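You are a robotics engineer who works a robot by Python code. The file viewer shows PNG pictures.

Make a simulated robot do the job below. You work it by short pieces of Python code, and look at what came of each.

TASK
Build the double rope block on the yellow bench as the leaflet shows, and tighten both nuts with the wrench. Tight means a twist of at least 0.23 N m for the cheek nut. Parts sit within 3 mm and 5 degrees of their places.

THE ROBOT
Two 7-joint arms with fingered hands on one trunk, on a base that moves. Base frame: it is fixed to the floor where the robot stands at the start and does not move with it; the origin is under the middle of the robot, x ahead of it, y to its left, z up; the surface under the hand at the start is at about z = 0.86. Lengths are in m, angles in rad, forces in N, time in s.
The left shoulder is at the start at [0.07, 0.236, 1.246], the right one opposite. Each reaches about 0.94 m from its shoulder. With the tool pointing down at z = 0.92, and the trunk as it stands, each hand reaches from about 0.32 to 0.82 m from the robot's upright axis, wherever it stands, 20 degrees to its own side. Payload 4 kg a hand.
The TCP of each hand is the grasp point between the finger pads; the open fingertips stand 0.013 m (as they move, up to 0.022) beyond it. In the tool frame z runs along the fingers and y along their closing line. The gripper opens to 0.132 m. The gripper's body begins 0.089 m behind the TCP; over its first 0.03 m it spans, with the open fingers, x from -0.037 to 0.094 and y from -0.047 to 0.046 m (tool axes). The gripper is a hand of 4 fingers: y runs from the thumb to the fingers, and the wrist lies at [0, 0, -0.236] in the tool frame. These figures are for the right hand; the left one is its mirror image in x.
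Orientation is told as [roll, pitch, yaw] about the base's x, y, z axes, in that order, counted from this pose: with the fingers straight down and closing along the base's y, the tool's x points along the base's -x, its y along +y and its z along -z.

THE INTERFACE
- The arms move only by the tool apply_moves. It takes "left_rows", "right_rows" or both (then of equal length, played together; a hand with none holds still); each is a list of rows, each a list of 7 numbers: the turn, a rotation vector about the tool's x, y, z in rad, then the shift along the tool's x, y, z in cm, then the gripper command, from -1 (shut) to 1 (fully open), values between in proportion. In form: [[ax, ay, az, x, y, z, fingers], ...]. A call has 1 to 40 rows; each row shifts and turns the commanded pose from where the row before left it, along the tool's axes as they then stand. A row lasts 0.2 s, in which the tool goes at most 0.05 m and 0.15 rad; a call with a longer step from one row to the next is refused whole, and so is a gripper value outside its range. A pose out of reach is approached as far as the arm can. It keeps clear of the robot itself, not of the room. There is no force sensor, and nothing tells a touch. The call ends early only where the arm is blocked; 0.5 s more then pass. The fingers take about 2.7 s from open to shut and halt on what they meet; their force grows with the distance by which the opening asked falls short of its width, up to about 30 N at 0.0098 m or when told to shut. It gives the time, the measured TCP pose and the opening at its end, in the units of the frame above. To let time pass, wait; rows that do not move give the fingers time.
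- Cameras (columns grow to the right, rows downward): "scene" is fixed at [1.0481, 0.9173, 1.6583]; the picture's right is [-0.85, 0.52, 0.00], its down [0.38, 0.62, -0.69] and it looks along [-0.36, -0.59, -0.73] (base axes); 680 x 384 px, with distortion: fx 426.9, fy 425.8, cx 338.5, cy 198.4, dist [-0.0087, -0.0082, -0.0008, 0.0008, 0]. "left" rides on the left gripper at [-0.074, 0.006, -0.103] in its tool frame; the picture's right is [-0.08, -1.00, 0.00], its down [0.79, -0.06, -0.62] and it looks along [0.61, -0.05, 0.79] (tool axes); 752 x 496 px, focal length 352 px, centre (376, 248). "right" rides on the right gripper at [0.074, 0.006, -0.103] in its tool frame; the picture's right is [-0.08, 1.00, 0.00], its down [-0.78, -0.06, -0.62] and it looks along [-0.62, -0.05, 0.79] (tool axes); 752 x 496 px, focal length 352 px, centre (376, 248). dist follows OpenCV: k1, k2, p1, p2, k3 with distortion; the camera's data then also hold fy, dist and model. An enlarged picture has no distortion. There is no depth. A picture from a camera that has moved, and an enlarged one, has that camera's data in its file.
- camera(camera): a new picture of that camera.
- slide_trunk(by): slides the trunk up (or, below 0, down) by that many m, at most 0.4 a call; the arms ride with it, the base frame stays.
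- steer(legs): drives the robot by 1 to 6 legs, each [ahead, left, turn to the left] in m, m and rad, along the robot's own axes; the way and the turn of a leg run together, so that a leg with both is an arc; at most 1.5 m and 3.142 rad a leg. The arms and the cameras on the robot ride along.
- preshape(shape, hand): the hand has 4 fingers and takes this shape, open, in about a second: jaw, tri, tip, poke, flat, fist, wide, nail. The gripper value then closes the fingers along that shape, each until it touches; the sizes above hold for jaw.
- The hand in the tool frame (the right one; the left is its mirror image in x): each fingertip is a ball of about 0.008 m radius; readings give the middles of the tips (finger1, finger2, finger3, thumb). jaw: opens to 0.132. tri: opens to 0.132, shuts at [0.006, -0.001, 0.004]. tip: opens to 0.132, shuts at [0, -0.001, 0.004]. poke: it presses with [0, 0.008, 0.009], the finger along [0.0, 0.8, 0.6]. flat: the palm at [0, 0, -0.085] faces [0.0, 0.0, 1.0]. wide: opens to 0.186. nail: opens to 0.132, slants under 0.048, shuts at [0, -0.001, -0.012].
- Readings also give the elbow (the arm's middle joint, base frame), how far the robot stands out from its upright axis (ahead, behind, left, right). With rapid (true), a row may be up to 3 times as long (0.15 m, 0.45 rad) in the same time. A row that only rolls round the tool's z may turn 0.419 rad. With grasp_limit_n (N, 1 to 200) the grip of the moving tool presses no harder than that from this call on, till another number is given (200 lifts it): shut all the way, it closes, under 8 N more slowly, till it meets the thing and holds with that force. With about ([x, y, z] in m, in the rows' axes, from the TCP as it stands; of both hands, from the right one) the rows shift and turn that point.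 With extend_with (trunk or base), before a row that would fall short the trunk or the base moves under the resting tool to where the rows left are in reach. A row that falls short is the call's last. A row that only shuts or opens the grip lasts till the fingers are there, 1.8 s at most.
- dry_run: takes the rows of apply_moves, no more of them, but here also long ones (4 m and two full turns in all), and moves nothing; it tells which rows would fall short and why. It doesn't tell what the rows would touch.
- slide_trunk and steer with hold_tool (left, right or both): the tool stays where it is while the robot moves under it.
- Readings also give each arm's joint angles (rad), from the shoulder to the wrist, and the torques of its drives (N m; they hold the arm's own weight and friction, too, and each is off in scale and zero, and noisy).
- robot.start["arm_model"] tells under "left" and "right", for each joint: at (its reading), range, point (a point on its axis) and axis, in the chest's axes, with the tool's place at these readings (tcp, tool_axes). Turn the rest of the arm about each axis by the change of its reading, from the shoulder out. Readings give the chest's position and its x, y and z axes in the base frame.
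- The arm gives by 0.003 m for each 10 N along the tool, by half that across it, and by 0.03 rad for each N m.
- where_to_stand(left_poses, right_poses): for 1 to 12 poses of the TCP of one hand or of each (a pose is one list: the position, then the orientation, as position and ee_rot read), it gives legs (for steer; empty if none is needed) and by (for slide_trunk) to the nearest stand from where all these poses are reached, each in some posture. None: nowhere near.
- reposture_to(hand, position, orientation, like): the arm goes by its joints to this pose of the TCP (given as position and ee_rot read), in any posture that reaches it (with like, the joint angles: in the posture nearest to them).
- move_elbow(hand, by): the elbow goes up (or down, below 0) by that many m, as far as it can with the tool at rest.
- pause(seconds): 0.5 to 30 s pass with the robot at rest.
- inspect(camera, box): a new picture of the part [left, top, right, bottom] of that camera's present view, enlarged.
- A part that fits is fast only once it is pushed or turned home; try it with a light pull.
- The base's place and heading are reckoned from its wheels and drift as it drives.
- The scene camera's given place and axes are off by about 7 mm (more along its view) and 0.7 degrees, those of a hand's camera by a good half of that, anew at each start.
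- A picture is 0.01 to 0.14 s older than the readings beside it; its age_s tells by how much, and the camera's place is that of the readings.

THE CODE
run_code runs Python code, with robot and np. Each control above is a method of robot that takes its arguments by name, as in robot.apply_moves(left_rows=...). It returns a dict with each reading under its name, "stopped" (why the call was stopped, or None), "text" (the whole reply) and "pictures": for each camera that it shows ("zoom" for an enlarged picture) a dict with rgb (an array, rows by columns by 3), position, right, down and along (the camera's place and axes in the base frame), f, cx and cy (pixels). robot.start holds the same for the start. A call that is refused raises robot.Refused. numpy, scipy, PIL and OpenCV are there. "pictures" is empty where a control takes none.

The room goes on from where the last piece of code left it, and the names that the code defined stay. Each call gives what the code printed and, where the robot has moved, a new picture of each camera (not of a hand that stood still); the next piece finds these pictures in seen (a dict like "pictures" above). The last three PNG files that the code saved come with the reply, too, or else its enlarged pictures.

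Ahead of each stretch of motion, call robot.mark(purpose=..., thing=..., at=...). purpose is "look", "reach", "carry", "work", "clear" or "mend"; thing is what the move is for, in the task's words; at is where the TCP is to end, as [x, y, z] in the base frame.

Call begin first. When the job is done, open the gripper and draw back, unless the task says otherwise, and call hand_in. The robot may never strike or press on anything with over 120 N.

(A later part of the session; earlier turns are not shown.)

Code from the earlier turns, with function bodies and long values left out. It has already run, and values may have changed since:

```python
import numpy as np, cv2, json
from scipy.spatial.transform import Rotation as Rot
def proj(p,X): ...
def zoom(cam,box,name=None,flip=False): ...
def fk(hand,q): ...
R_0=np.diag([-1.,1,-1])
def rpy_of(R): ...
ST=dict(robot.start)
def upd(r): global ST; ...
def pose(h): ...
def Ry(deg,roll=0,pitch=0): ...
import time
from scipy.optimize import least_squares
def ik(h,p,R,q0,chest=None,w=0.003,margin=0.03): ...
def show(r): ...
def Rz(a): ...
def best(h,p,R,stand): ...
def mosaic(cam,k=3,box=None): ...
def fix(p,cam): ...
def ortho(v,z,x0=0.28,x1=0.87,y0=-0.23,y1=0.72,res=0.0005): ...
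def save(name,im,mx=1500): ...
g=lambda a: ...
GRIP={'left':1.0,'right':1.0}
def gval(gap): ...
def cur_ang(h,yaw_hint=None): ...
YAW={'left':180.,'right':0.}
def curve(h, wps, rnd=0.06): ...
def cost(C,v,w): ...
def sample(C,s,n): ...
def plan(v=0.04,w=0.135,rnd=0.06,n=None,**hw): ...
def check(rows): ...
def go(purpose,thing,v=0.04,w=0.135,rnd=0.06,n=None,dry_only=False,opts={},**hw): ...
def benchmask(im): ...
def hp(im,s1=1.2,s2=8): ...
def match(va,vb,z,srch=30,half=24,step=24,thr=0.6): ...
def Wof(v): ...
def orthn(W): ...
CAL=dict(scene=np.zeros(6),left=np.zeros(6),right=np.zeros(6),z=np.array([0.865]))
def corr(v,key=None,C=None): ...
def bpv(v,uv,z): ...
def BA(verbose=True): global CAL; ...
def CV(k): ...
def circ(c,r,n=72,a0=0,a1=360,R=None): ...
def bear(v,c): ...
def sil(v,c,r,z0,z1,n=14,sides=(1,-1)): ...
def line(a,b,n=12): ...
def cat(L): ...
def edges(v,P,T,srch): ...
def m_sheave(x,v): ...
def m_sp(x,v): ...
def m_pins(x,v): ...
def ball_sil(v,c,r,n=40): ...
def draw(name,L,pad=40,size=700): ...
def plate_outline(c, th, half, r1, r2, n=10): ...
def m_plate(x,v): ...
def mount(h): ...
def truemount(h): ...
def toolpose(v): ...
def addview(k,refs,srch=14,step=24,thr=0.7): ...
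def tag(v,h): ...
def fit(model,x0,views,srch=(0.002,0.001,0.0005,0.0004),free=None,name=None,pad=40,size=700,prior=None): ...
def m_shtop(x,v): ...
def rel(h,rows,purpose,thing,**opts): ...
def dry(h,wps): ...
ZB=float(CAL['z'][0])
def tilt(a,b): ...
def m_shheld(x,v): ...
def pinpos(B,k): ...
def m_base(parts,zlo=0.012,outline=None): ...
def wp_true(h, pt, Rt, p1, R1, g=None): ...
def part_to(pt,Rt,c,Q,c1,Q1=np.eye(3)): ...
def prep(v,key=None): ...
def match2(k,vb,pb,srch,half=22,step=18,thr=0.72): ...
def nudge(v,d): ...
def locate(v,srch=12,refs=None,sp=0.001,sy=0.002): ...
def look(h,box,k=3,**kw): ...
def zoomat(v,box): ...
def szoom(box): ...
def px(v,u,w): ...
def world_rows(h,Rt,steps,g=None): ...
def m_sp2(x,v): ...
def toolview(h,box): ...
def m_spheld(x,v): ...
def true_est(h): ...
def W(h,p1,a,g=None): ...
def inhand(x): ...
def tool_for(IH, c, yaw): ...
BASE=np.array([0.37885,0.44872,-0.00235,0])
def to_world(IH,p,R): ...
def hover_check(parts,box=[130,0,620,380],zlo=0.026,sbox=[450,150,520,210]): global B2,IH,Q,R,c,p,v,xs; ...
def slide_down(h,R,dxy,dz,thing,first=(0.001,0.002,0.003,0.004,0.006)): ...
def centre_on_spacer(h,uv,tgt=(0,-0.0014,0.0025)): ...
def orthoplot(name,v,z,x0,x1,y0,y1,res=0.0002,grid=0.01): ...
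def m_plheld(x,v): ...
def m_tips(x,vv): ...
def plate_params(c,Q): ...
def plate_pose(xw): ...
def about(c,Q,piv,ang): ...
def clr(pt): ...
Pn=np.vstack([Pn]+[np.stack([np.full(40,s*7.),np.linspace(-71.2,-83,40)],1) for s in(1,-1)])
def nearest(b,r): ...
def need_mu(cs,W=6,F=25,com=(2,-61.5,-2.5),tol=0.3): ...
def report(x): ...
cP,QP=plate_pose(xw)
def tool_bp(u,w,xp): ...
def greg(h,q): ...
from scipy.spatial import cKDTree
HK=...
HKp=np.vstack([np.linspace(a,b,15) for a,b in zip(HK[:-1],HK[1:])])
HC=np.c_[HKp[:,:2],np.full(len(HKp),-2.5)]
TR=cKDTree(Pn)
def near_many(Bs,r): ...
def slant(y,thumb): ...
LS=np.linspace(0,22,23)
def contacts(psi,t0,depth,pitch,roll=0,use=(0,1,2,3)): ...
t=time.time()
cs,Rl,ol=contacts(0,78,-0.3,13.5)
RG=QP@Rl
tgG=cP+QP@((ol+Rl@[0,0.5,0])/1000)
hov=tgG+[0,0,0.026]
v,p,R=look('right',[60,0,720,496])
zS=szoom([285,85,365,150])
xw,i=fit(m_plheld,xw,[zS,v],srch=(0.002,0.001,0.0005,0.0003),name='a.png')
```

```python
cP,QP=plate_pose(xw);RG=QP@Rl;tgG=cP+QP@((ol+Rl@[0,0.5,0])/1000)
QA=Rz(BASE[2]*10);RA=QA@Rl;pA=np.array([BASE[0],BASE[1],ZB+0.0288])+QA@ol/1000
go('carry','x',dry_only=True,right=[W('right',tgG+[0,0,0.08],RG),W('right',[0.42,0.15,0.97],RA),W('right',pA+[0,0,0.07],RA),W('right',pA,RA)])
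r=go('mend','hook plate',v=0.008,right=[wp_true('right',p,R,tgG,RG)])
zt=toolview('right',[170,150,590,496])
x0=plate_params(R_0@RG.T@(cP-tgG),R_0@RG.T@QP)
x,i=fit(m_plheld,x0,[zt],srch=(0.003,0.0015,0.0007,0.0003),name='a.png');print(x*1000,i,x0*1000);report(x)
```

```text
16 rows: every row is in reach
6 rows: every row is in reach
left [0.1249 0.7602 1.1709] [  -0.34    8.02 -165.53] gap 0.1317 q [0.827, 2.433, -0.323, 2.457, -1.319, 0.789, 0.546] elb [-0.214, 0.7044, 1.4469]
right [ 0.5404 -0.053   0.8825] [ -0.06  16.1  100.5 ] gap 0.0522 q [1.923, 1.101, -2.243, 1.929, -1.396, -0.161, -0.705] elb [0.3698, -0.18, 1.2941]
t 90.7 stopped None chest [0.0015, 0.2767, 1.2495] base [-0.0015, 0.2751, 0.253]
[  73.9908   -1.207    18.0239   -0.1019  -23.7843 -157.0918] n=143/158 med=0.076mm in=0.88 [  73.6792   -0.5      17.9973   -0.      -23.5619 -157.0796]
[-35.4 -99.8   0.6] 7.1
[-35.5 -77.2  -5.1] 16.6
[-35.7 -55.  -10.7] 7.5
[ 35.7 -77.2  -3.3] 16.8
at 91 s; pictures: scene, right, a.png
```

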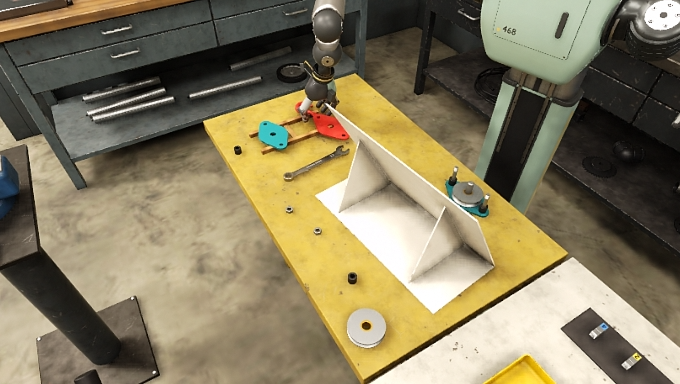

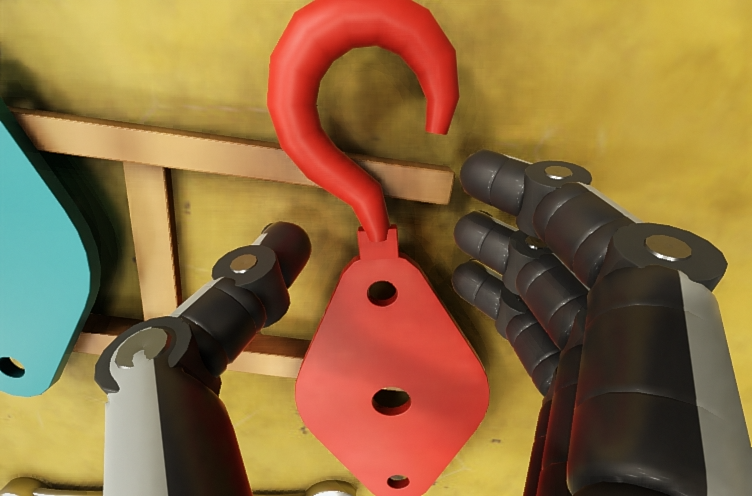

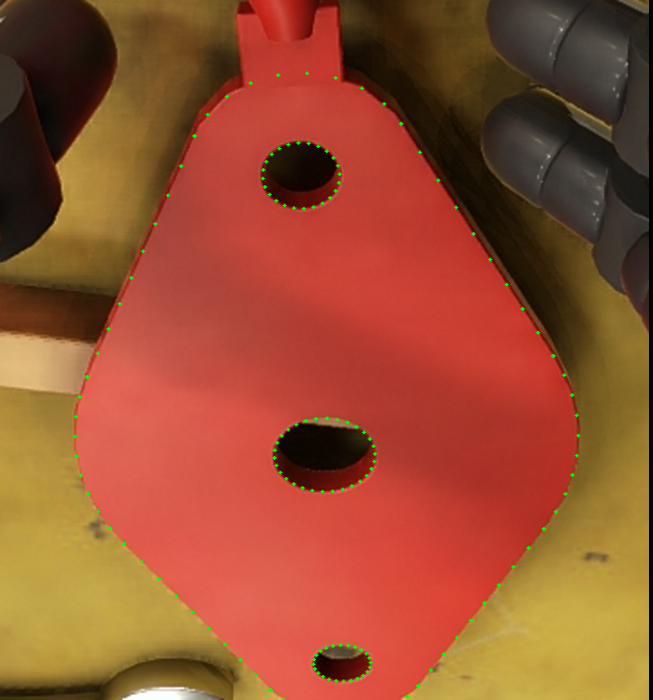

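```python
r=rel('right',[[0,0,0,0,0,0,-1]]+[[0,0,0,0,0,0,-1]]*6,'mend','hook plate',grasp_limit_n=10)
zt=toolview('right',[170,150,590,496]);xo=x
x,i=fit(m_plheld,x,[zt],srch=(0.004,0.002,0.001,0.0005,0.0003),name='a.png');print(x*1000,i,(x-xo)*1000);report(x)
save('b.png',szoom([285,85,365,150])['rgb'])
```

```text
left [0.125  0.7598 1.1711] [  -0.34    8.02 -165.53] gap 0.1317 q [0.827, 2.433, -0.323, 2.457, -1.319, 0.791, 0.545] elb [-0.2138, 0.7066, 1.4439]
right [ 0.5404 -0.0533  0.8825] [ -0.06  16.21 100.61] gap 0.0142 q [1.923, 1.103, -2.243, 1.93, -1.398, -0.161, -0.705] elb [0.3698, -0.18, 1.2941]
t 93.9 stopped None chest [0.0016, 0.2764, 1.2495] base [-0.0015, 0.2751, 0.253]
[[0.0225, 0.0077, 0.0048], [-0.0004, 0.012, 0.0046], [-0.0233, 0.0244, 0.0054], [-0.0003, -0.016, 0.0031]]
[  74.06     -1.2973   18.3329    0.5023  -23.5642 -157.0484] n=137/158 med=0.077mm in=0.86 [ 0.0692 -0.0902  0.309   0.6042  0.2201  0.0434]
[ -9.  -99.3   0. ] -1.5
[-13.3 -77.   -5.2] -1.7
[-25.6 -54.9 -11.4] 0.4
[ 14.7 -76.7  -3.5] -0.3
at 94 s; pictures: scene, right, a.png, b.png
```

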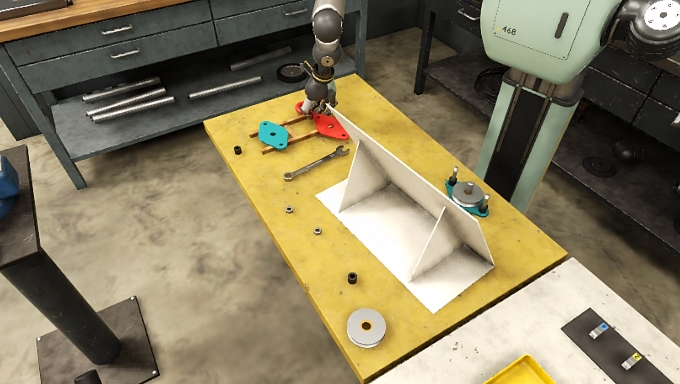

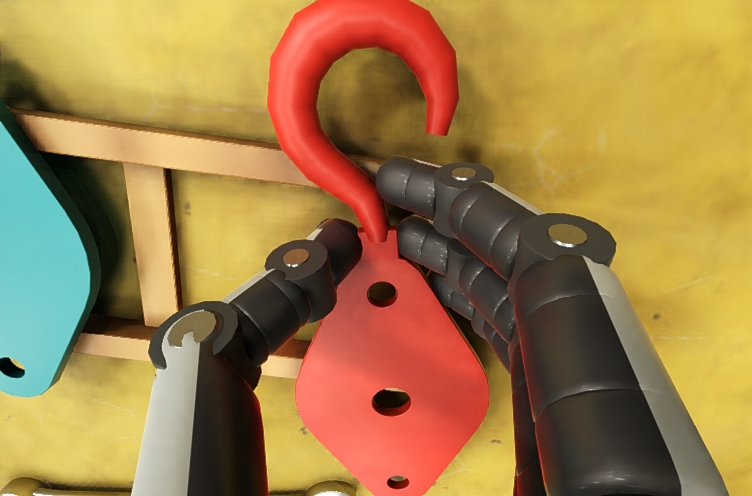

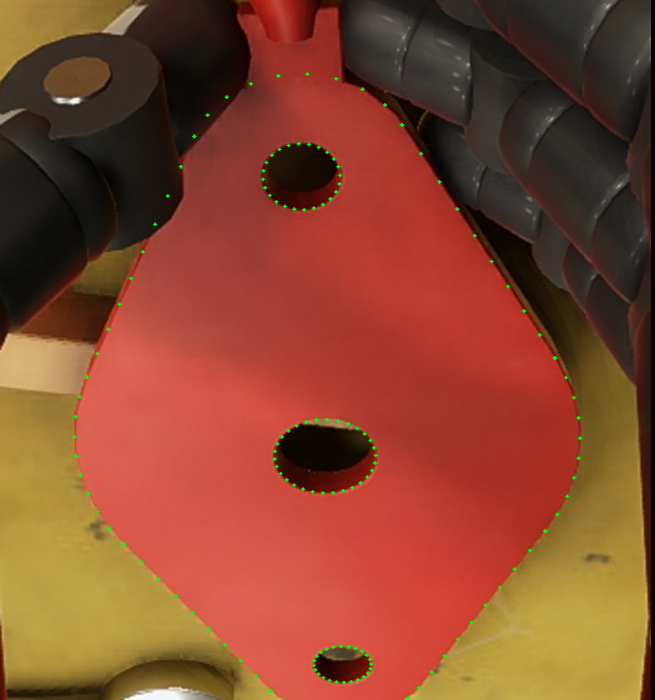

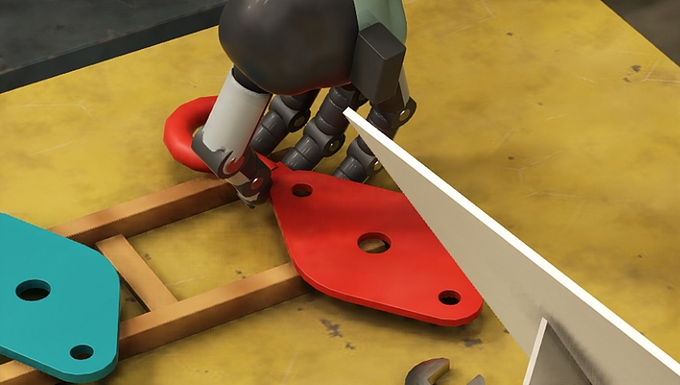

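```python
_,Rt=true_est('right')
r=rel('right',world_rows('right',Rt,[[0,0,d] for d in(0.001,0.002,0.003,0.003,0.003,0.002)]),'carry','hook plate')
zt=toolview('right',[170,150,590,496]);xo=x
x,i=fit(m_plheld,x,[zt],srch=(0.004,0.002,0.001,0.0005,0.0003),name='a.png');print(x*1000,i,(x-xo)*1000);report(x)
print(ST['right_joint torques'])
save('b.png',szoom([285,85,365,150])['rgb'])
```

```text
left [0.1251 0.7598 1.1712] [  -0.34    8.02 -165.53] gap 0.1317 q [0.829, 2.433, -0.323, 2.457, -1.319, 0.791, 0.545] elb [-0.2154, 0.7051, 1.4465]
right [ 0.5399 -0.053   0.8967] [  0.06  16.21 100.61] gap 0.0124 q [1.953, 1.112, -2.229, 1.943, -1.436, -0.141, -0.703] elb [0.3662, -0.1812, 1.2956]
t 95.5 stopped None chest [0.0019, 0.2763, 1.2495] base [-0.0015, 0.2751, 0.253]
[[0.0235, 0.0053, 0.0051], [0.0007, 0.0116, 0.0043], [-0.0227, 0.0223, 0.006], [0.0, -0.0153, 0.0044]]
[  78.8909   -2.6176   14.7546   -1.3809  -30.8064 -157.5065] n=60/158 med=0.159mm in=0.58 [ 4.8309 -1.3203 -3.5783 -1.8832 -7.2421 -0.4581]
[  -7.5 -103.6   12.2] 6.1
[-14.  -81.7   6.2] 1.3
[-24.8 -59.9  -2.4] -1.0
[ 12.9 -81.    5.5] 0.1
[14.5, -6.86, 9.84, 4.54, -0.52, -0.44, -0.15]
at 96 s; pictures: scene, right, a.png, b.png
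```

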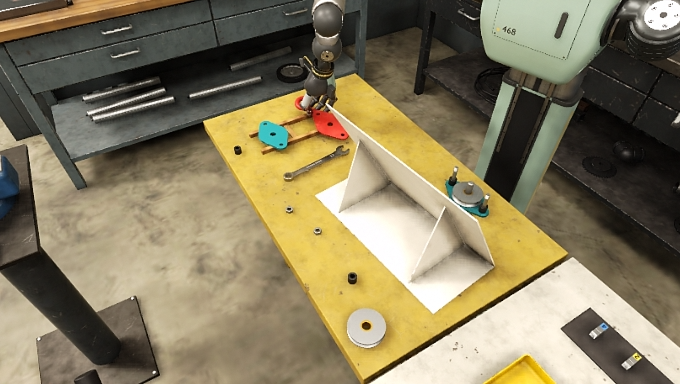

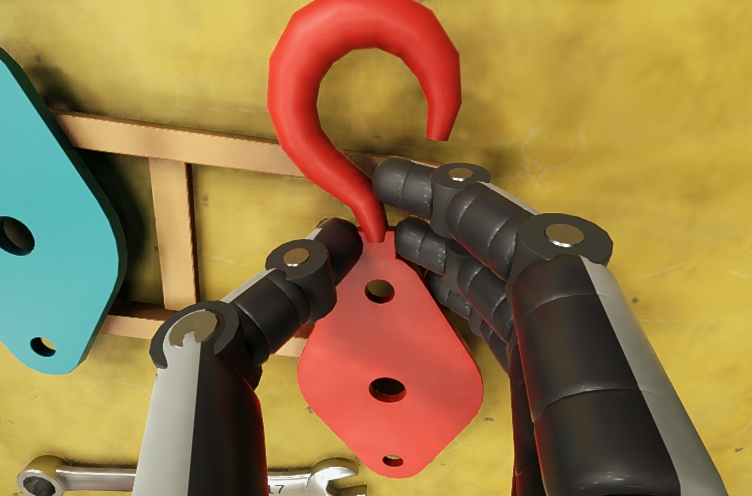

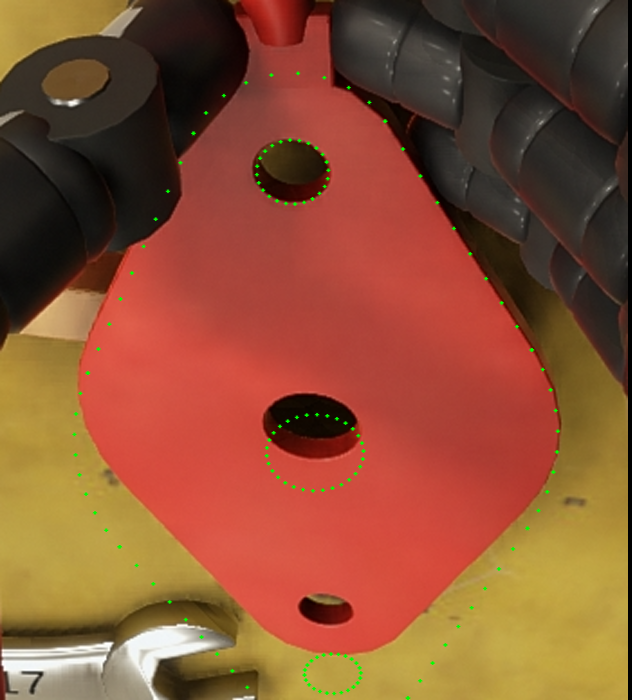

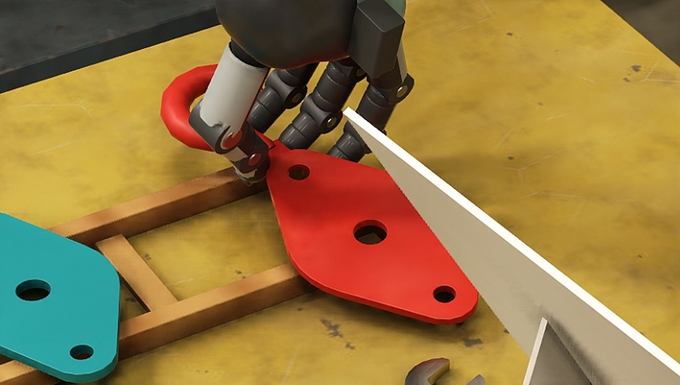

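```python
def pnp_plate(vv,uvs,x0):
    def f(x):
        c,Q=plate_pose(x);P=c+np.array([[0,-0.05608,0],[0,0,0],[0,0.05608,0]])@Q.T
        return np.r_[(proj(vv,P)-np.array(uvs)).ravel()*352/vv['f'],(x-x0)/np.array([.02,.02,.02,.005,.05,.05])]
    return least_squares(f,x0,x_scale=1e-3).x
x1=pnp_plate(zt,[px(zt,*a) for a in[(379.3,291),(387.3,389.5),(392.5,460.3)]],xo)
x,i=fit(m_plheld,x1,[zt],srch=(0.002,0.001,0.0005,0.0003),name='a.png');print(x*1000,i,np.degrees((x-xo)[3:]*10));report(x)
v,p,R=look('right',[60,0,720,496]);zS=szoom([285,85,365,150])
xw=plate_params(*to_world((R_0@x[:3],R_0@plate_pose(x)[1]),p,R))
xw,i=fit(m_plheld,xw,[zS,v],srch=(0.002,0.001,0.0005,0.0003),name='b.png');print(xw*1000,i,np.degrees(xw[3:]*10),'top over bench',xw[2]-ZB)
cP,QP=plate_pose(xw)
for s_ in(-73,-56,0,5,56,77,100): print(s_,cP+QP@[0,-s_/1000,-0.005]-[0,0,ZB])
```

```text
[  75.7567   -3.0037   11.5401   11.1658  -15.9154 -157.4781] n=151/158 med=0.075mm in=0.85 [ 6.1098  4.3824 -0.2462]
[  -6.9 -100.7   -1.6] -3.1
[-13.1 -78.2  -5.1] -1.9
[-23.4 -55.5 -11.6] -0.4
[ 13.6 -77.2  -2.3] -1.4
located n=29 med=0.14mm d= [-0.7  -0.01 -0.75  0.2   0.31 -1.53] sd [0.34 0.28 0.22 1.25 1.23 0.83]
tcp [ 0.5413 -0.0505  0.8977] [  0.16  16.26 100.83]
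[530.004   24.6524 887.6261 -14.1713   8.9657  16.9523] n=277/316 med=0.072mm in=0.86 [-8.1195  5.137   9.713 ] top over bench 0.02614900451270652
-73 [0.5168 0.0953 0.0122]
-56 [0.5198 0.0787 0.0143]
0 [0.5296 0.0239 0.0212]
5 [0.5304 0.0191 0.0218]
56 [ 0.5393 -0.0308  0.0282]
77 [ 0.543  -0.0513  0.0308]
100 [ 0.547  -0.0737  0.0336]
at 96 s; pictures: a.png, b.png
```

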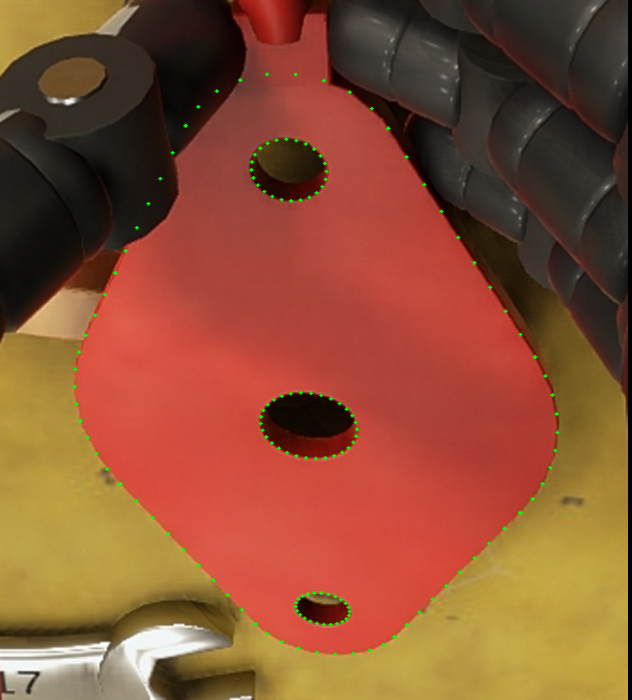

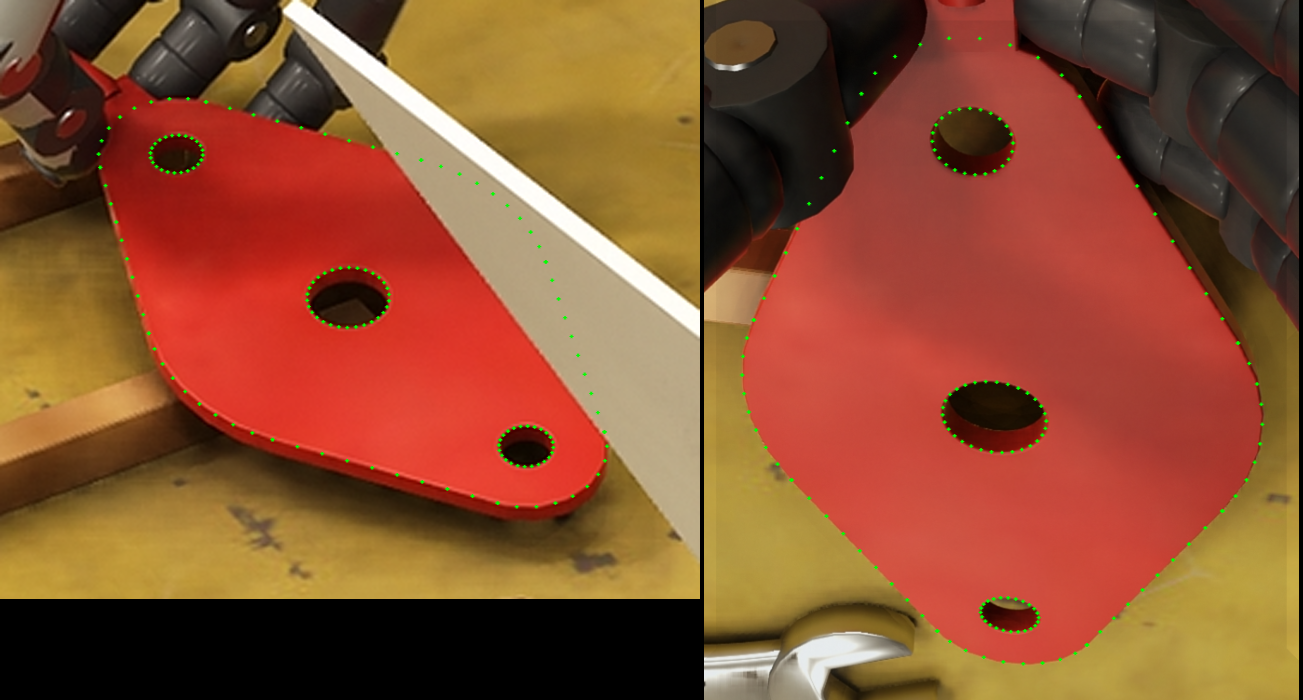

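```python
U=cP+np.c_[Pn/1000,np.full(len(Pn),-0.005)]@QP.T
m=(U[:,1]>0.0098)&(U[:,1]<0.0225)&(U[:,0]>0.519);print('over rail mm',(U[m,2].min()-ZB-0.0136)*1000,'lowest',(U[:,2].min()-ZB)*1000)
r=upd(robot.pause(seconds=1.5));print(ST['right_fingertips'],ST['right_finger_gap'],ST['right_joint torques'])
zt=toolview('right',[170,150,590,496]);x2=x
x,i=fit(m_plheld,x,[zt],srch=(0.002,0.001,0.0005,0.0003),name='a.png');print(x*1000,i,np.degrees((x-x2)[3:]*10));report(x)
save('b.png',zoom('right',[290,130,480,300])['rgb'])
```

```text
over rail mm 3.981406419370894 lowest 11.479485436749592
[[0.0226, 0.0067, 0.0051], [0.001, 0.0121, 0.0044], [-0.0227, 0.0223, 0.006], [0.0, -0.0153, 0.0044]] 0.0119 [15.36, -7.0, 10.14, 4.34, -0.59, -0.43, -0.15]
[  75.6614   -3.5948   12.5442   10.7966  -18.0314 -158.6774] n=149/158 med=0.074mm in=0.81 [-0.2115 -1.2123 -0.6871]
[  -7.7 -100.1   -0.8] -2.6
[-13.3 -78.8  -4.5] -1.7
[-23.4 -56.1 -11.4] -0.4
[ 14.  -77.1  -1.8] -1.0
at 97 s; pictures: scene, a.png, b.png
```

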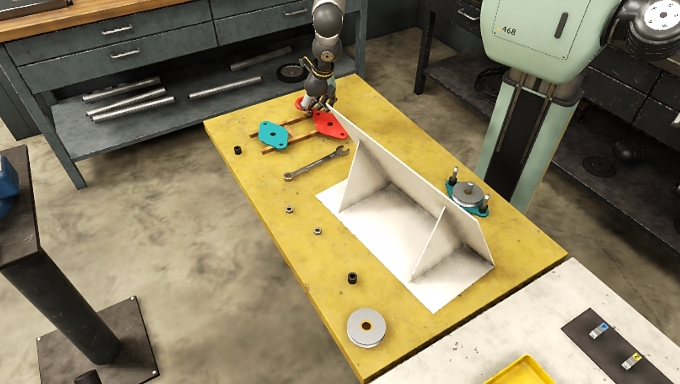

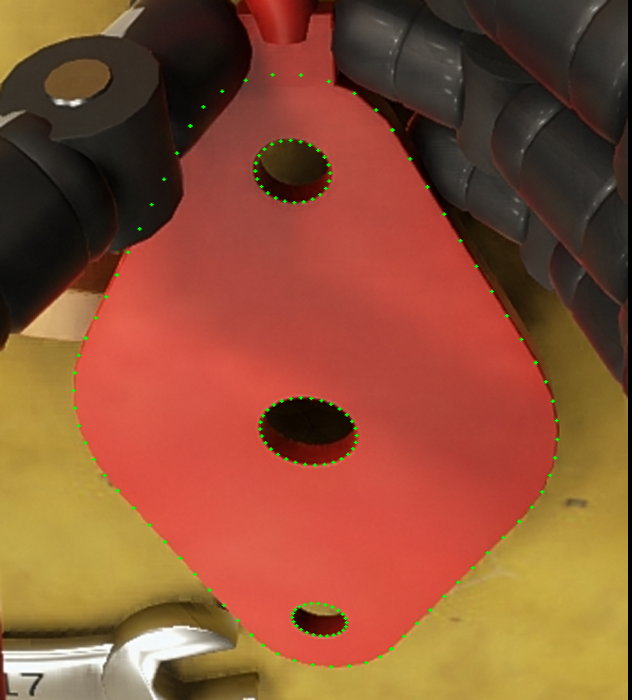

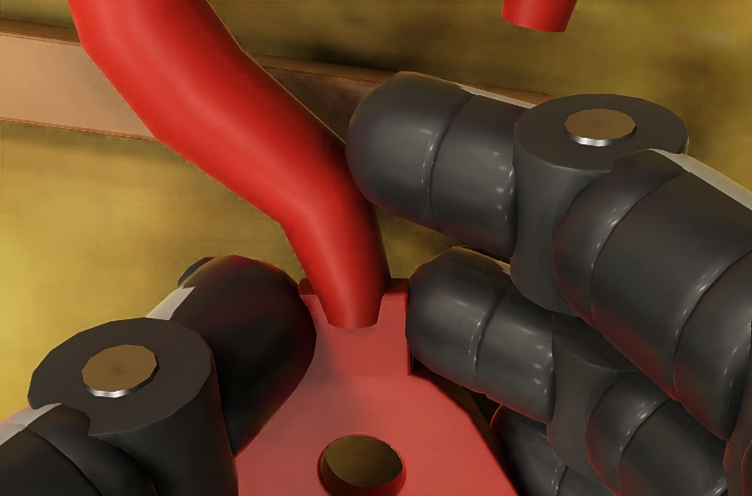

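```python
def neckz(x): c,Q=plate_pose(x);return [np.round((c+Q@[l/1000,-s/1000,0])[2]*1000,2) for l,s in[(7,77),(-7,77),(-20,55),(0,100)]]
r=upd(robot.pause(seconds=2.5));print(ST['right_fingertips'],ST['right_finger_gap'],ST['right_joint torques'])
zt=toolview('right',[170,150,590,496]);x3=x
x,i=fit(m_plheld,x,[zt],srch=(0.002,0.001,0.0005,0.0003),name='a.png');print(x*1000,i,np.degrees((x-x3)[3:]*10));report(x)
for a in(xo,x2,x3,x): print(neckz(a))
```

```text
[[0.0228, -0.0005, 0.0044], [0.0, 0.0057, 0.0062], [-0.0232, 0.0162, 0.0039], [-0.0001, -0.0073, 0.0028]] 0.0 [13.78, -6.83, 8.98, 4.28, 0.21, -0.56, -0.13]
[  73.3228   -3.3792   14.5739   -1.618   -15.2081 -157.8905] n=36/158 med=0.167mm in=0.53 [-7.1131  1.6176  0.4508]
[ -2.3 -97.9  -4.1] -8.3
[ -8.7 -75.7  -9.3] -3.4
[-19.4 -52.5 -10.3] -2.5
[  4.3 -75.   -6.1] -5.1
[np.float64(0.32), np.float64(0.39), np.float64(5.59), np.float64(-5.01)]
[np.float64(-1.38), np.float64(0.18), np.float64(5.1), np.float64(-4.23)]
[np.float64(-1.87), np.float64(-0.33), np.float64(5.0), np.float64(-5.18)]
[np.float64(3.0), np.float64(2.8), np.float64(5.94), np.float64(-0.59)]
at 100 s; pictures: scene, right, a.png
```

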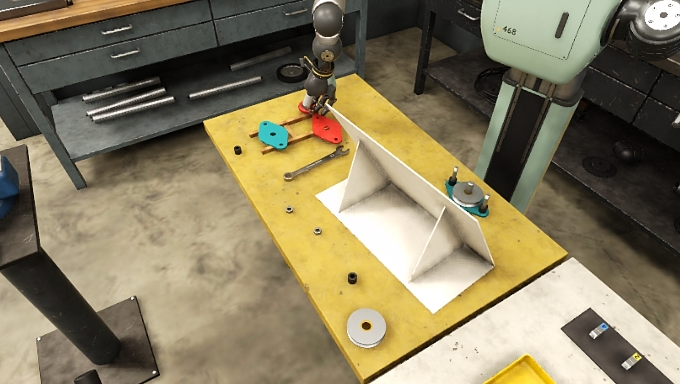

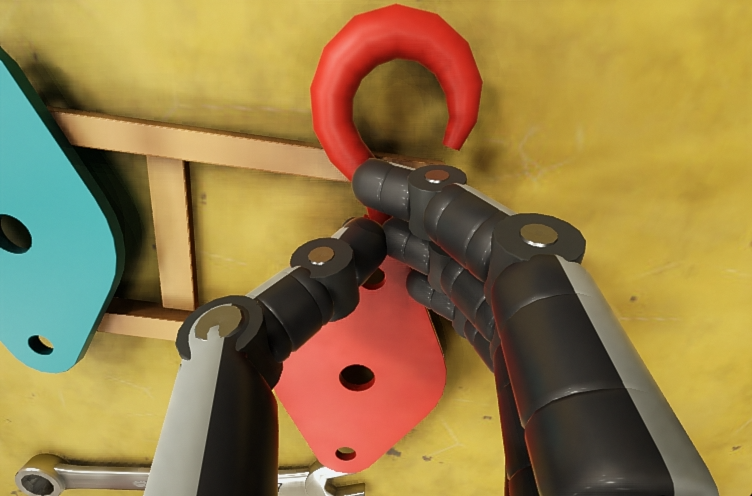

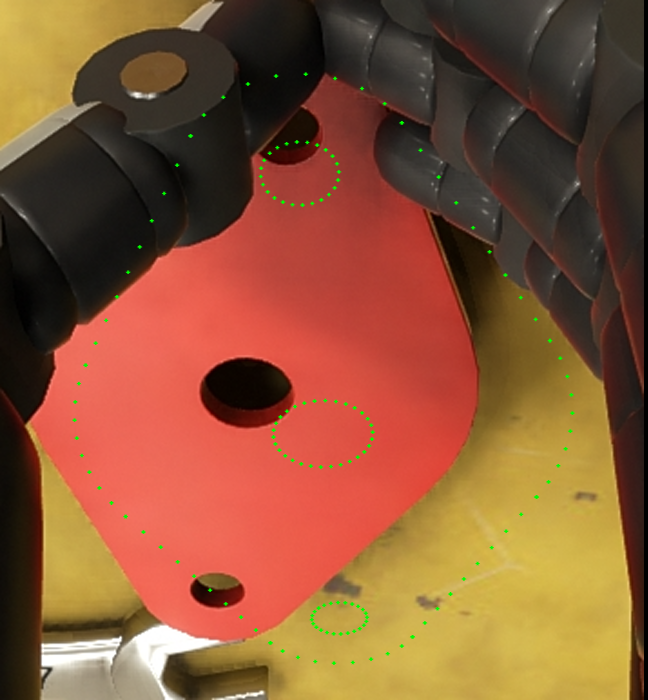

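```python
v,p,R=look('right',[60,0,720,496]);zS=szoom([280,85,365,150])
def pnp_world(vv,uvs,x0):
    def f(x):
        c,Q=plate_pose(x);P=c+np.array([[0,-0.05608,0],[0,0,0],[0,0.05608,0]])@Q.T
        return np.r_[(proj(vv,P)-np.array(uvs)).ravel()*352/vv['f'],(x-x0)/np.array([.02,.02,.002,.005,.002,.05])]
    return least_squares(f,x0,x_scale=1e-3).x
x1=pnp_world(v,[px(v,*a) for a in[(372,277),(357,377),(345,453)]],np.array([0.535,0.025,ZB+0.0186,-0.0045,0,0.005]))
xw,i=fit(m_plheld,x1,[zS,v],srch=(0.003,0.002,0.001,0.0005,0.0003),name='a.png');print(xw*1000,i,np.degrees(xw[3:]*10),'top over bench',xw[2]-ZB)
cP,QP=plate_pose(xw)
for nm,q in [('thumb apex',(52,0,-5)),('f2',(-51,0,-5)),('f+',(-45,23,-5)),('f-',(-45,-23,-5)),('hook',(20,-121,-2.5)),('com',(2,-61.5,-2.5))]: print(nm,cP+QP@np.array(q)/1000-[0,0,ZB])
for t in ST['right_fingertips']: b=QP.T@(p+R@t-cP)*1000;print(np.round(b,1),round(nearest(b,8)[0],1))
orthoplot('b.png',v,ZB+0.022,0.49,0.61,-0.15,0.0,0.00016)
```

```text
located n=55 med=0.12mm d= [-0.74  0.69 -0.68 -0.34  0.99 -0.35] sd [0.27 0.24 0.22 1.09 0.91 0.71]
tcp [ 0.5402 -0.0498  0.8977] [  0.13  16.12 100.82]
[543.4109  27.1872 879.9686  -4.8082   0.2847  -2.4797] n=279/316 med=0.115mm in=0.81 [-2.7549  0.1631 -1.4208] top over bench 0.018491567332167724
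thumb apex [0.5954 0.0257 0.0134]
f2 [0.4924 0.0282 0.0136]
f+ [0.499  0.051  0.0125]
f- [0.4978 0.0051 0.0147]
hook [ 0.5604 -0.0943  0.0218]
com [ 0.5439 -0.0344  0.019 ]
[   4.  -100.4   15. ] 4.3
[ -6.6 -80.4   7.9] -0.1
[-21.7 -60.    4.7] -1.6
[  5.9 -76.8  11.3] 3.4
at 100 s; pictures: a.png, b.png
```

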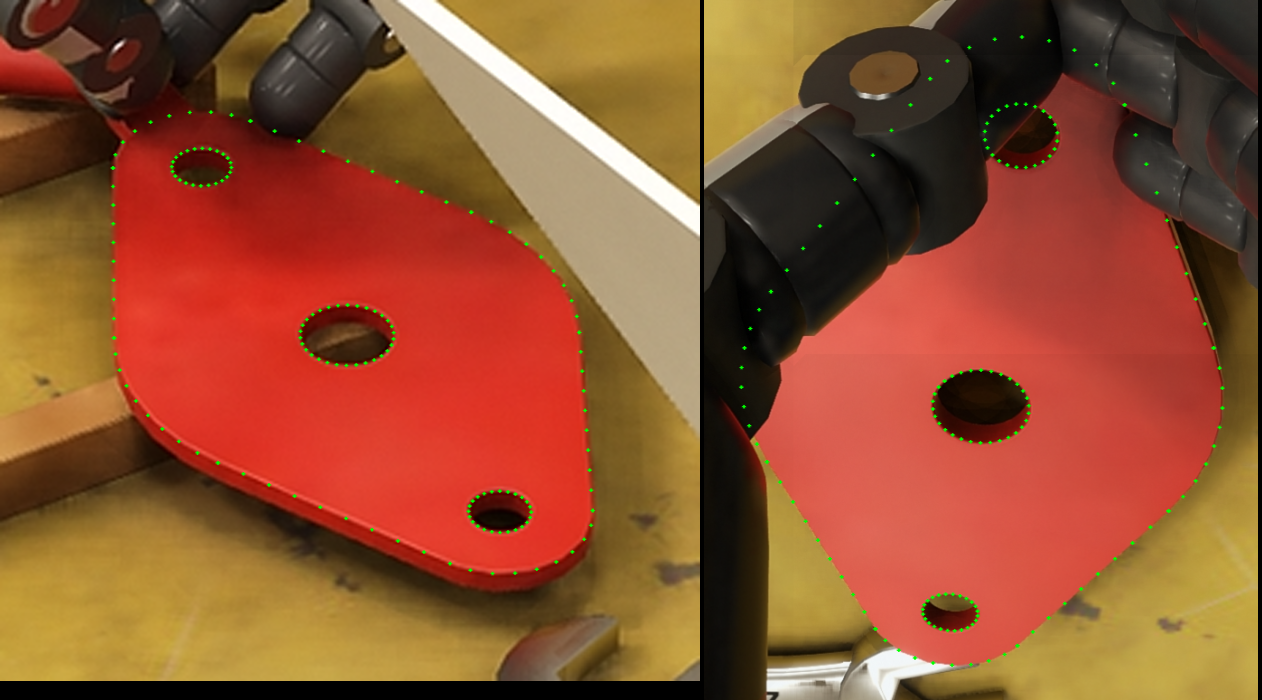

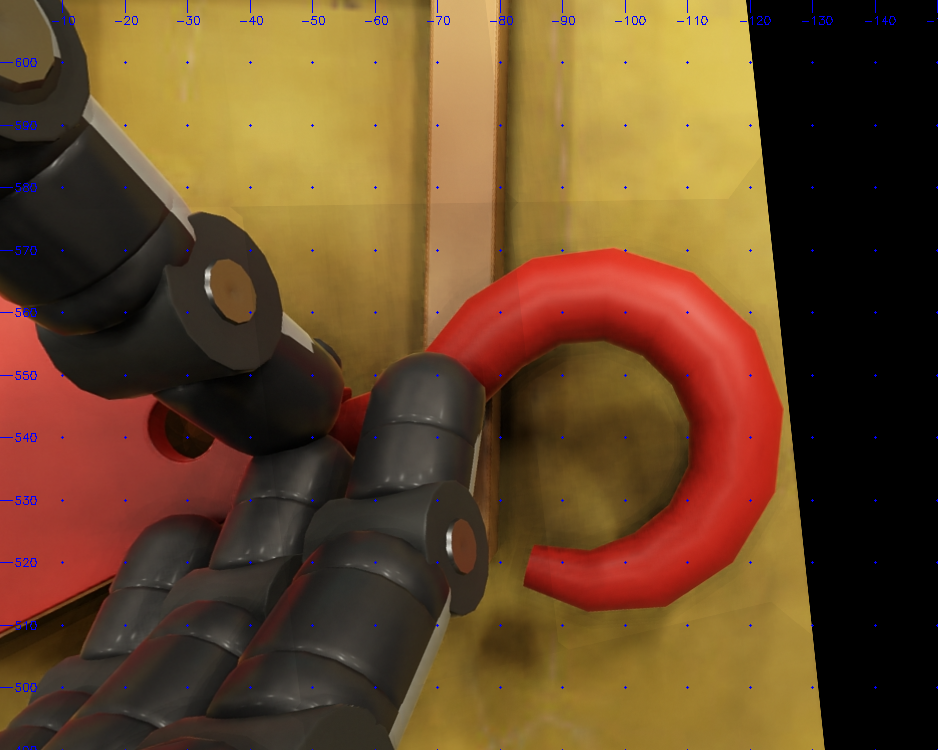

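```python
ch=np.array([0.004,0.003,1.247]);qL=np.array(ST['left_joint angles'])
for tgt in([0.44,0.14,1.15],[0.42,0.2,1.12]):
    q1,e=ik('left',np.array(tgt),Ry(100),np.array([1.9,0.3,-1.8,1.9,-1.3,0.3,0]),ch);print(tgt,np.round(q1,2),e)
    for t in np.linspace(0,1,9):
        pp_,RR,pts_,_=fk('left',qL+(q1-qL)*t);print('  ',np.round(pp_+ch,3),np.round(RR[:,2],2),np.round(pts_[3]+ch,2))
N2=(0,0.13,0,0);N3=(0,0.30,0,0)
print(best('left',[0.543,0.027,0.88],Ry(100),N2),best('right',[0.541,-0.098,0.885],Ry(89,0,-10),N2))
print(best('left',[0.379,0.449,0.89],Ry(100),N3),best('left',[0.379,0.449,0.96],Ry(100),N3),best('right',[0.377,0.324,0.96],Ry(89,0,-10),N3))
print(best('left',[0.379,0.279,0.96],Ry(100),N2),best('right',[0.377,0.154,0.96],Ry(89,0,-10),N2))
```

```text
[0.44, 0.14, 1.15] [ 2.35  0.56 -1.86  2.01 -1.44  0.65 -0.  ] 2.5185581673281505e-05
   [0.242 0.439 1.171] [ 0.14  0.01 -0.99] [-0.1   0.47  1.44]
   [0.277 0.412 1.147] [ 0.22 -0.24 -0.95] [-0.08  0.53  1.37]
   [0.317 0.371 1.132] [ 0.22 -0.44 -0.87] [-0.03  0.56  1.31]
   [0.354 0.318 1.127] [ 0.16 -0.57 -0.81] [0.04 0.58 1.27]
   [0.382 0.261 1.131] [ 0.05 -0.61 -0.79] [0.12 0.58 1.26]
   [0.4   0.207 1.136] [-0.04 -0.57 -0.82] [0.2  0.56 1.28]
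   [0.411 0.165 1.139] [-0.1  -0.44 -0.89] [0.26 0.52 1.33]
   [0.422 0.142 1.141] [-0.09 -0.25 -0.97] [0.29 0.46 1.39]
   [0.44 0.14 1.15] [ 0. -0. -1.] [0.3  0.4  1.46]
[0.42, 0.2, 1.12] [ 2.36  0.75 -1.92  2.16 -1.44  0.59 -0.05] 3.246826144832336e-05
   [0.242 0.439 1.171] [ 0.14  0.01 -0.99] [-0.1   0.47  1.44]
   [0.27  0.416 1.143] [ 0.21 -0.22 -0.95] [-0.08  0.52  1.38]
   [0.304 0.378 1.123] [ 0.21 -0.4  -0.89] [-0.04  0.56  1.32]
   [0.336 0.33  1.112] [ 0.16 -0.52 -0.84] [0.02 0.58 1.28]
   [0.361 0.28  1.109] [ 0.08 -0.57 -0.82] [0.09 0.58 1.26]
   [0.378 0.235 1.11 ] [-0.01 -0.53 -0.85] [0.16 0.57 1.28]
   [0.39  0.203 1.11 ] [-0.06 -0.42 -0.91] [0.22 0.54 1.32]
   [0.402 0.19  1.111] [-0.06 -0.23 -0.97] [0.26 0.5  1.37]
   [0.42 0.2  1.12] [-0.  0. -1.] [0.27 0.45 1.44]
[([1.54, -0.19, -1.71, 1.0, -1.44, 0.05, -0.2], 0.219), ([1.78, -0.24, -2.14, 1.16, -1.06, 0.43, 0.06], 0.222), ([1.62, -0.2, -1.87, 1.05, -1.33, 0.19, -0.13], 0.222)] [([1.39, 0.82, -1.47, 1.65, -1.43, -0.0, -0.74], 0.379), ([1.97, 0.68, -2.37, 1.75, -0.84, 0.3, -0.5], 0.379), ([1.64, 0.81, -1.84, 1.69, -1.21, 0.13, -0.66], 0.379)]
[([1.58, 0.67, -1.74, 2.26, -1.44, -0.09, 0.19], 0.223), ([1.98, 0.52, -2.23, 2.29, -1.01, -0.0, 0.25], 0.223), ([1.62, 0.66, -1.79, 2.26, -1.4, -0.08, 0.19], 0.223)] [([1.8, 0.68, -1.73, 2.33, -1.44, 0.12, 0.25], 0.258), ([2.14, 0.58, -2.13, 2.34, -1.08, 0.18, 0.28], 0.258), ([1.8, 0.68, -1.73, 2.33, -1.44, 0.12, 0.25], 0.258)] [([1.6, 0.31, -1.52, 2.12, -1.44, 0.02, 0.26], 0.272), ([1.98, 0.26, -1.92, 2.16, -0.99, 0.15, 0.35], 0.272), ([1.69, 0.31, -1.61, 2.13, -1.34, 0.05, 0.28], 0.272)]
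[([1.8, 0.68, -1.73, 2.33, -1.44, 0.12, 0.25], 0.272), ([2.14, 0.58, -2.13, 2.34, -1.08, 0.18, 0.28], 0.272), ([1.8, 0.68, -1.73, 2.33, -1.44, 0.12, 0.25], 0.272)] [([1.6, 0.31, -1.52, 2.12, -1.44, 0.02, 0.26], 0.301), ([1.98, 0.26, -1.92, 2.16, -0.99, 0.15, 0.35], 0.301), ([1.69, 0.31, -1.61, 2.13, -1.34, 0.05, 0.28], 0.301)]
at 100 s; pictures: none, as the robot has not moved
```

```python
thP=np.degrees(xw[5]*10)
RH=Ry(90+thP,0,-10);hookc=cP+QP@[-0.0005,-0.1255,-0.0025]
r=go('mend','hook plate',v=0.02,w=0.12,rnd=0.01,right=[wp_true('right',p,R,p+[0,0,0.022],R),wp_true('right',p,R,hookc+[0,0,0.05],RH)])
r=upd(robot.preshape(shape='tip',hand='right'));GRIP['right']=1.0
robot.mark(purpose='reach',thing='hook plate',at=ST['right_position'])
r=upd(robot.steer(legs=[[-0.019,-0.147,-0.258]],hold_tool='right'));STAND=2;YAW['left']-=15;show(r)
```

```text
8 rows: every row is in reach
left [0.1253 0.7596 1.1713] [  -0.34    8.02 -165.53] gap 0.1317 q [0.824, 2.433, -0.318, 2.454, -1.319, 0.792, 0.545] elb [-0.2135, 0.7063, 1.4446]
right [ 0.5408 -0.1022  0.934 ] [ 0.06 -9.74 88.35] gap 0.0 q [2.103, 1.477, -2.157, 1.747, -1.417, 0.182, -1.021] elb [0.2738, -0.2548, 1.2617]
t 101.5 stopped None chest [0.0002, 0.276, 1.2477] base [-0.0015, 0.2751, 0.253]
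left [0.2413 0.57   1.1724] [  -0.29    8.08 -179.68] gap 0.1317 q [0.824, 2.44, -0.312, 2.45, -1.323, 0.801, 0.539] elb [-0.1004, 0.5979, 1.4413]
right [ 0.5429 -0.0944  0.9331] [-0.06 -9.63 88.52] gap 0.1317 q [1.906, 0.78, -2.068, 1.765, -1.129, 0.272, -0.555] elb [0.327, -0.3284, 1.3208]
t 105.9 stopped None chest [0.0038, 0.1305, 1.2456] base [0.0007, 0.1287, 0.004]
at 106 s; pictures: scene, right, left
```

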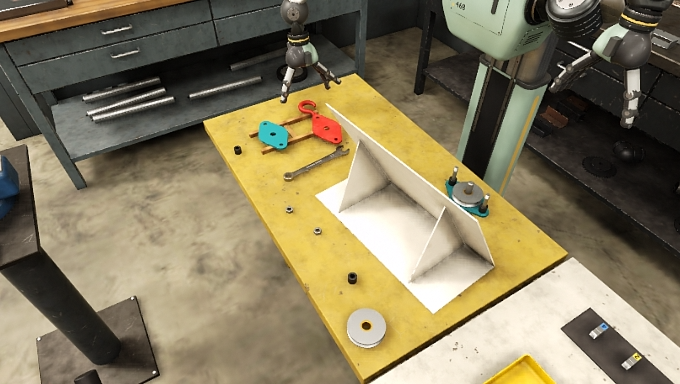

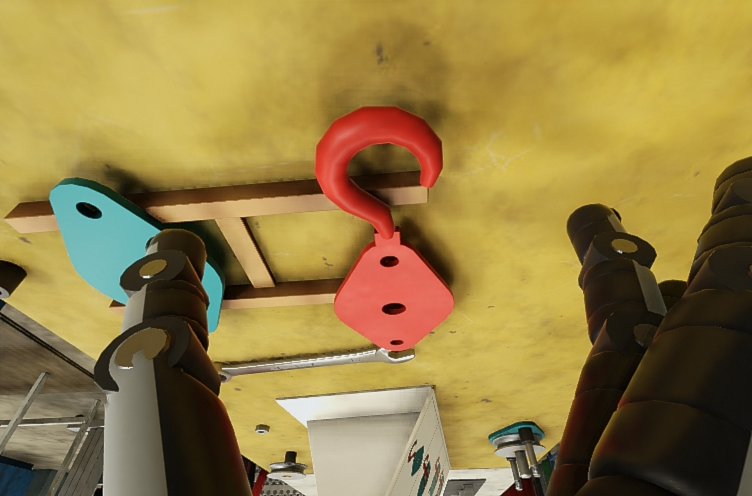

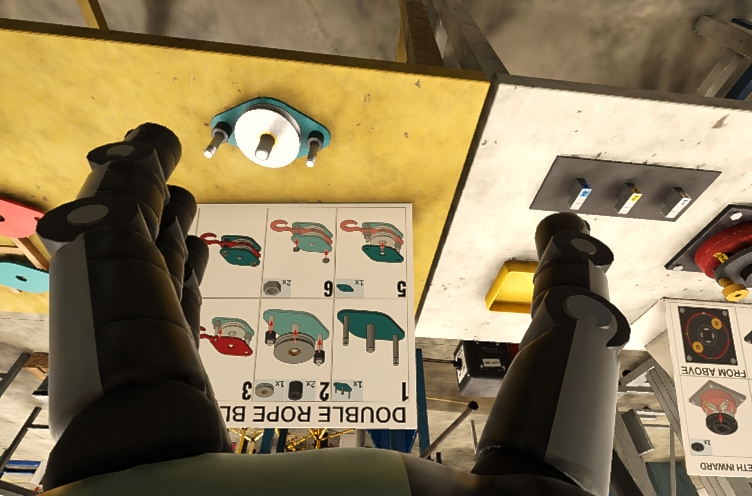

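```python
def new_stand(items,s0=None):
    # items: [(hand,box)] ; finds the odometry error of this stand
    CAL['s',STAND]=np.zeros(3) if s0 is None else np.array(s0,float);out=[];A=[];b=[]
    for h,box in items:
        vv,pp,RR=look(h,box,srch=24,sp=0.01,sy=0.02);out.append((vv,pp,RR));pr,Rr=pose(h)
        d=pr-[0.4,0.4,0];A+=[[1,0,-d[1]],[0,1,d[0]],[0,0,0.4]];b+=[pp[0]-pr[0],pp[1]-pr[1],0.4*Rot.from_matrix(RR@Rr.T).as_rotvec()[2]]
    CAL['s',STAND]=np.linalg.lstsq(np.array(A),np.array(b),rcond=None)[0];print('stand',CAL['s',STAND]*1000);return out
o=new_stand([('right',[0,0,720,440]),('left',[0,0,500,260])],CAL['s',1]*0.5);v,p,R=o[0]
zS=szoom([280,85,365,150]);xw,i=fit(m_plheld,xw,[zS,v],srch=(0.002,0.001,0.0005,0.0003));print(xw*1000,i,np.degrees(xw[3:]*10));cP,QP=plate_pose(xw)
q1=[2.36,0.75,-1.92,2.16,-1.44,0.59,-0.05]
robot.mark(purpose='reach',thing='hook plate',at=[0.44,0.29,1.10])
r=upd(robot.reposture_to(hand='left',position=[0.44,0.29,1.10],orientation=[0,0,float(np.radians(100))],like=q1));YAW['left']=100.;show(r)
```

```text
located n=1875 med=0.13mm d= [-3.78 -5.43  0.06  0.25 -0.43 -7.68] sd [0.05 0.03 0.03 0.06 0.05 0.1 ]
tcp [ 0.541  -0.0974  0.9328] [-0.01 -9.54 88.35]
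located n=1793 med=0.13mm d= [ 2.   -3.13  0.32  0.61 -0.5  -6.25] sd [0.13 0.1  0.09 0.17 0.29 0.11]
tcp [0.2434 0.5682 1.1722] [ -0.3    7.94 179.98]
stand [ 0.8806 -2.4563 -4.9584]
[543.4632  27.2612 880.0438  -4.817    0.2234  -2.4731] n=308/316 med=0.073mm in=0.89 [-2.76   0.128 -1.417]
Traceback (most recent call last):
  File "code86", line 13, in <module>
    r=upd(robot.reposture_to(hand='left',position=[0.44,0.29,1.10],orientation=[0,0,float(np.radians(100))],like=q1));YAW['left']=100.;show(r)
          ~~~~~~~~~~~~~~~~~~^^^^^^^^^^^^^^^^^^^^^^^^^^^^^^^^^^^^^^^^^^^^^^^^^^^^^^^^^^^^^^^^^^^^^^^^^^^^^^^^^^^^^^^^
Refused: it found no way there; nothing moved
at 106 s; pictures: scene, 676_zoom.png, 677_zoom.png, 678_zoom.png
```

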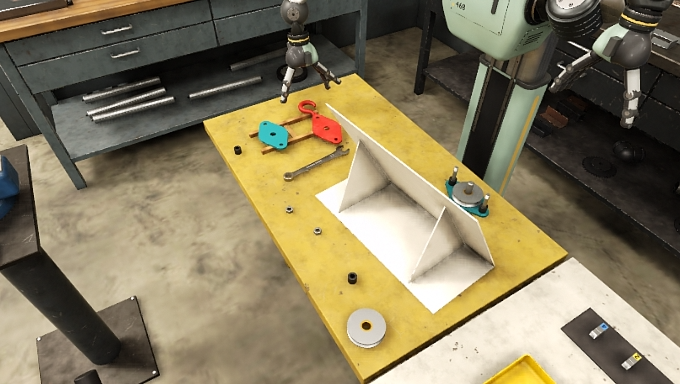

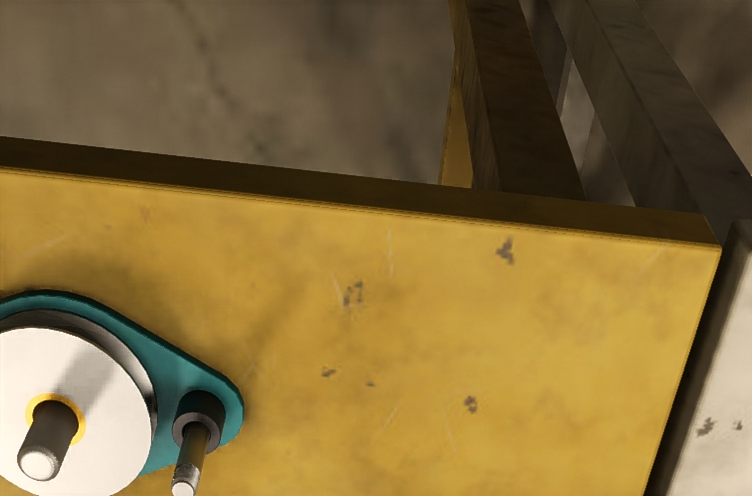

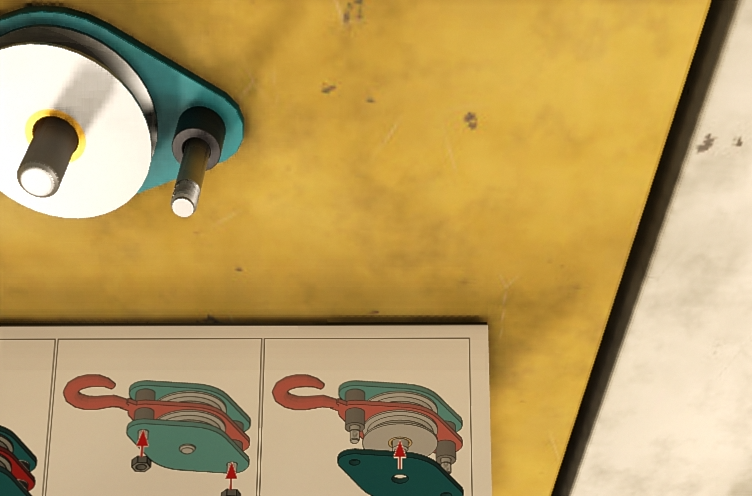

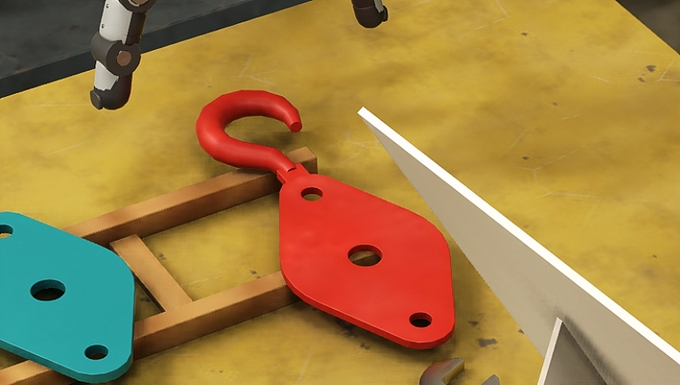

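```python
ch=np.array(ST['chest position']);done=False
for tgt,yw in[([0.44,0.27,1.15],100),([0.42,0.33,1.12],100),([0.46,0.27,1.12],110),([0.42,0.25,1.2],120)]:
    for seed in([2.2,0.5,-2.0,2.0,-1.2,0.5,0],):
        q1,e=ik('left',np.array(tgt),Ry(yw),np.array(seed),ch,margin=0.1);print(tgt,np.round(q1,2),round(e,4))
        try:
            robot.mark(purpose='reach',thing='hook plate',at=tgt)
            r=upd(robot.reposture_to(hand='left',position=tgt,orientation=[0,0,float(np.radians(yw))],like=[float(a) for a in q1]));YAW['left']=float(yw);show(r);done=True;break
        except robot.Refused as ex: print('refused',ex)
    if done: break
```

```text
[0.44, 0.27, 1.15] [ 2.41  0.55 -1.94  2.02 -1.36  0.68  0.  ] 0.0
refused it found no way there; nothing moved
[0.42, 0.33, 1.12] [ 2.44  0.73 -2.02  2.17 -1.37  0.61 -0.05] 0.0
refused it found no way there; nothing moved
[0.46, 0.27, 1.12] [ 2.34  0.54 -1.97  1.98 -1.34  0.61  0.16] 0.0
refused it found no way there; nothing moved
[0.42, 0.25, 1.2] [ 2.54  0.5  -1.93  1.98 -1.37  0.83  0.37] 0.0
refused it found no way there; nothing moved
at 106 s; pictures: scene
```

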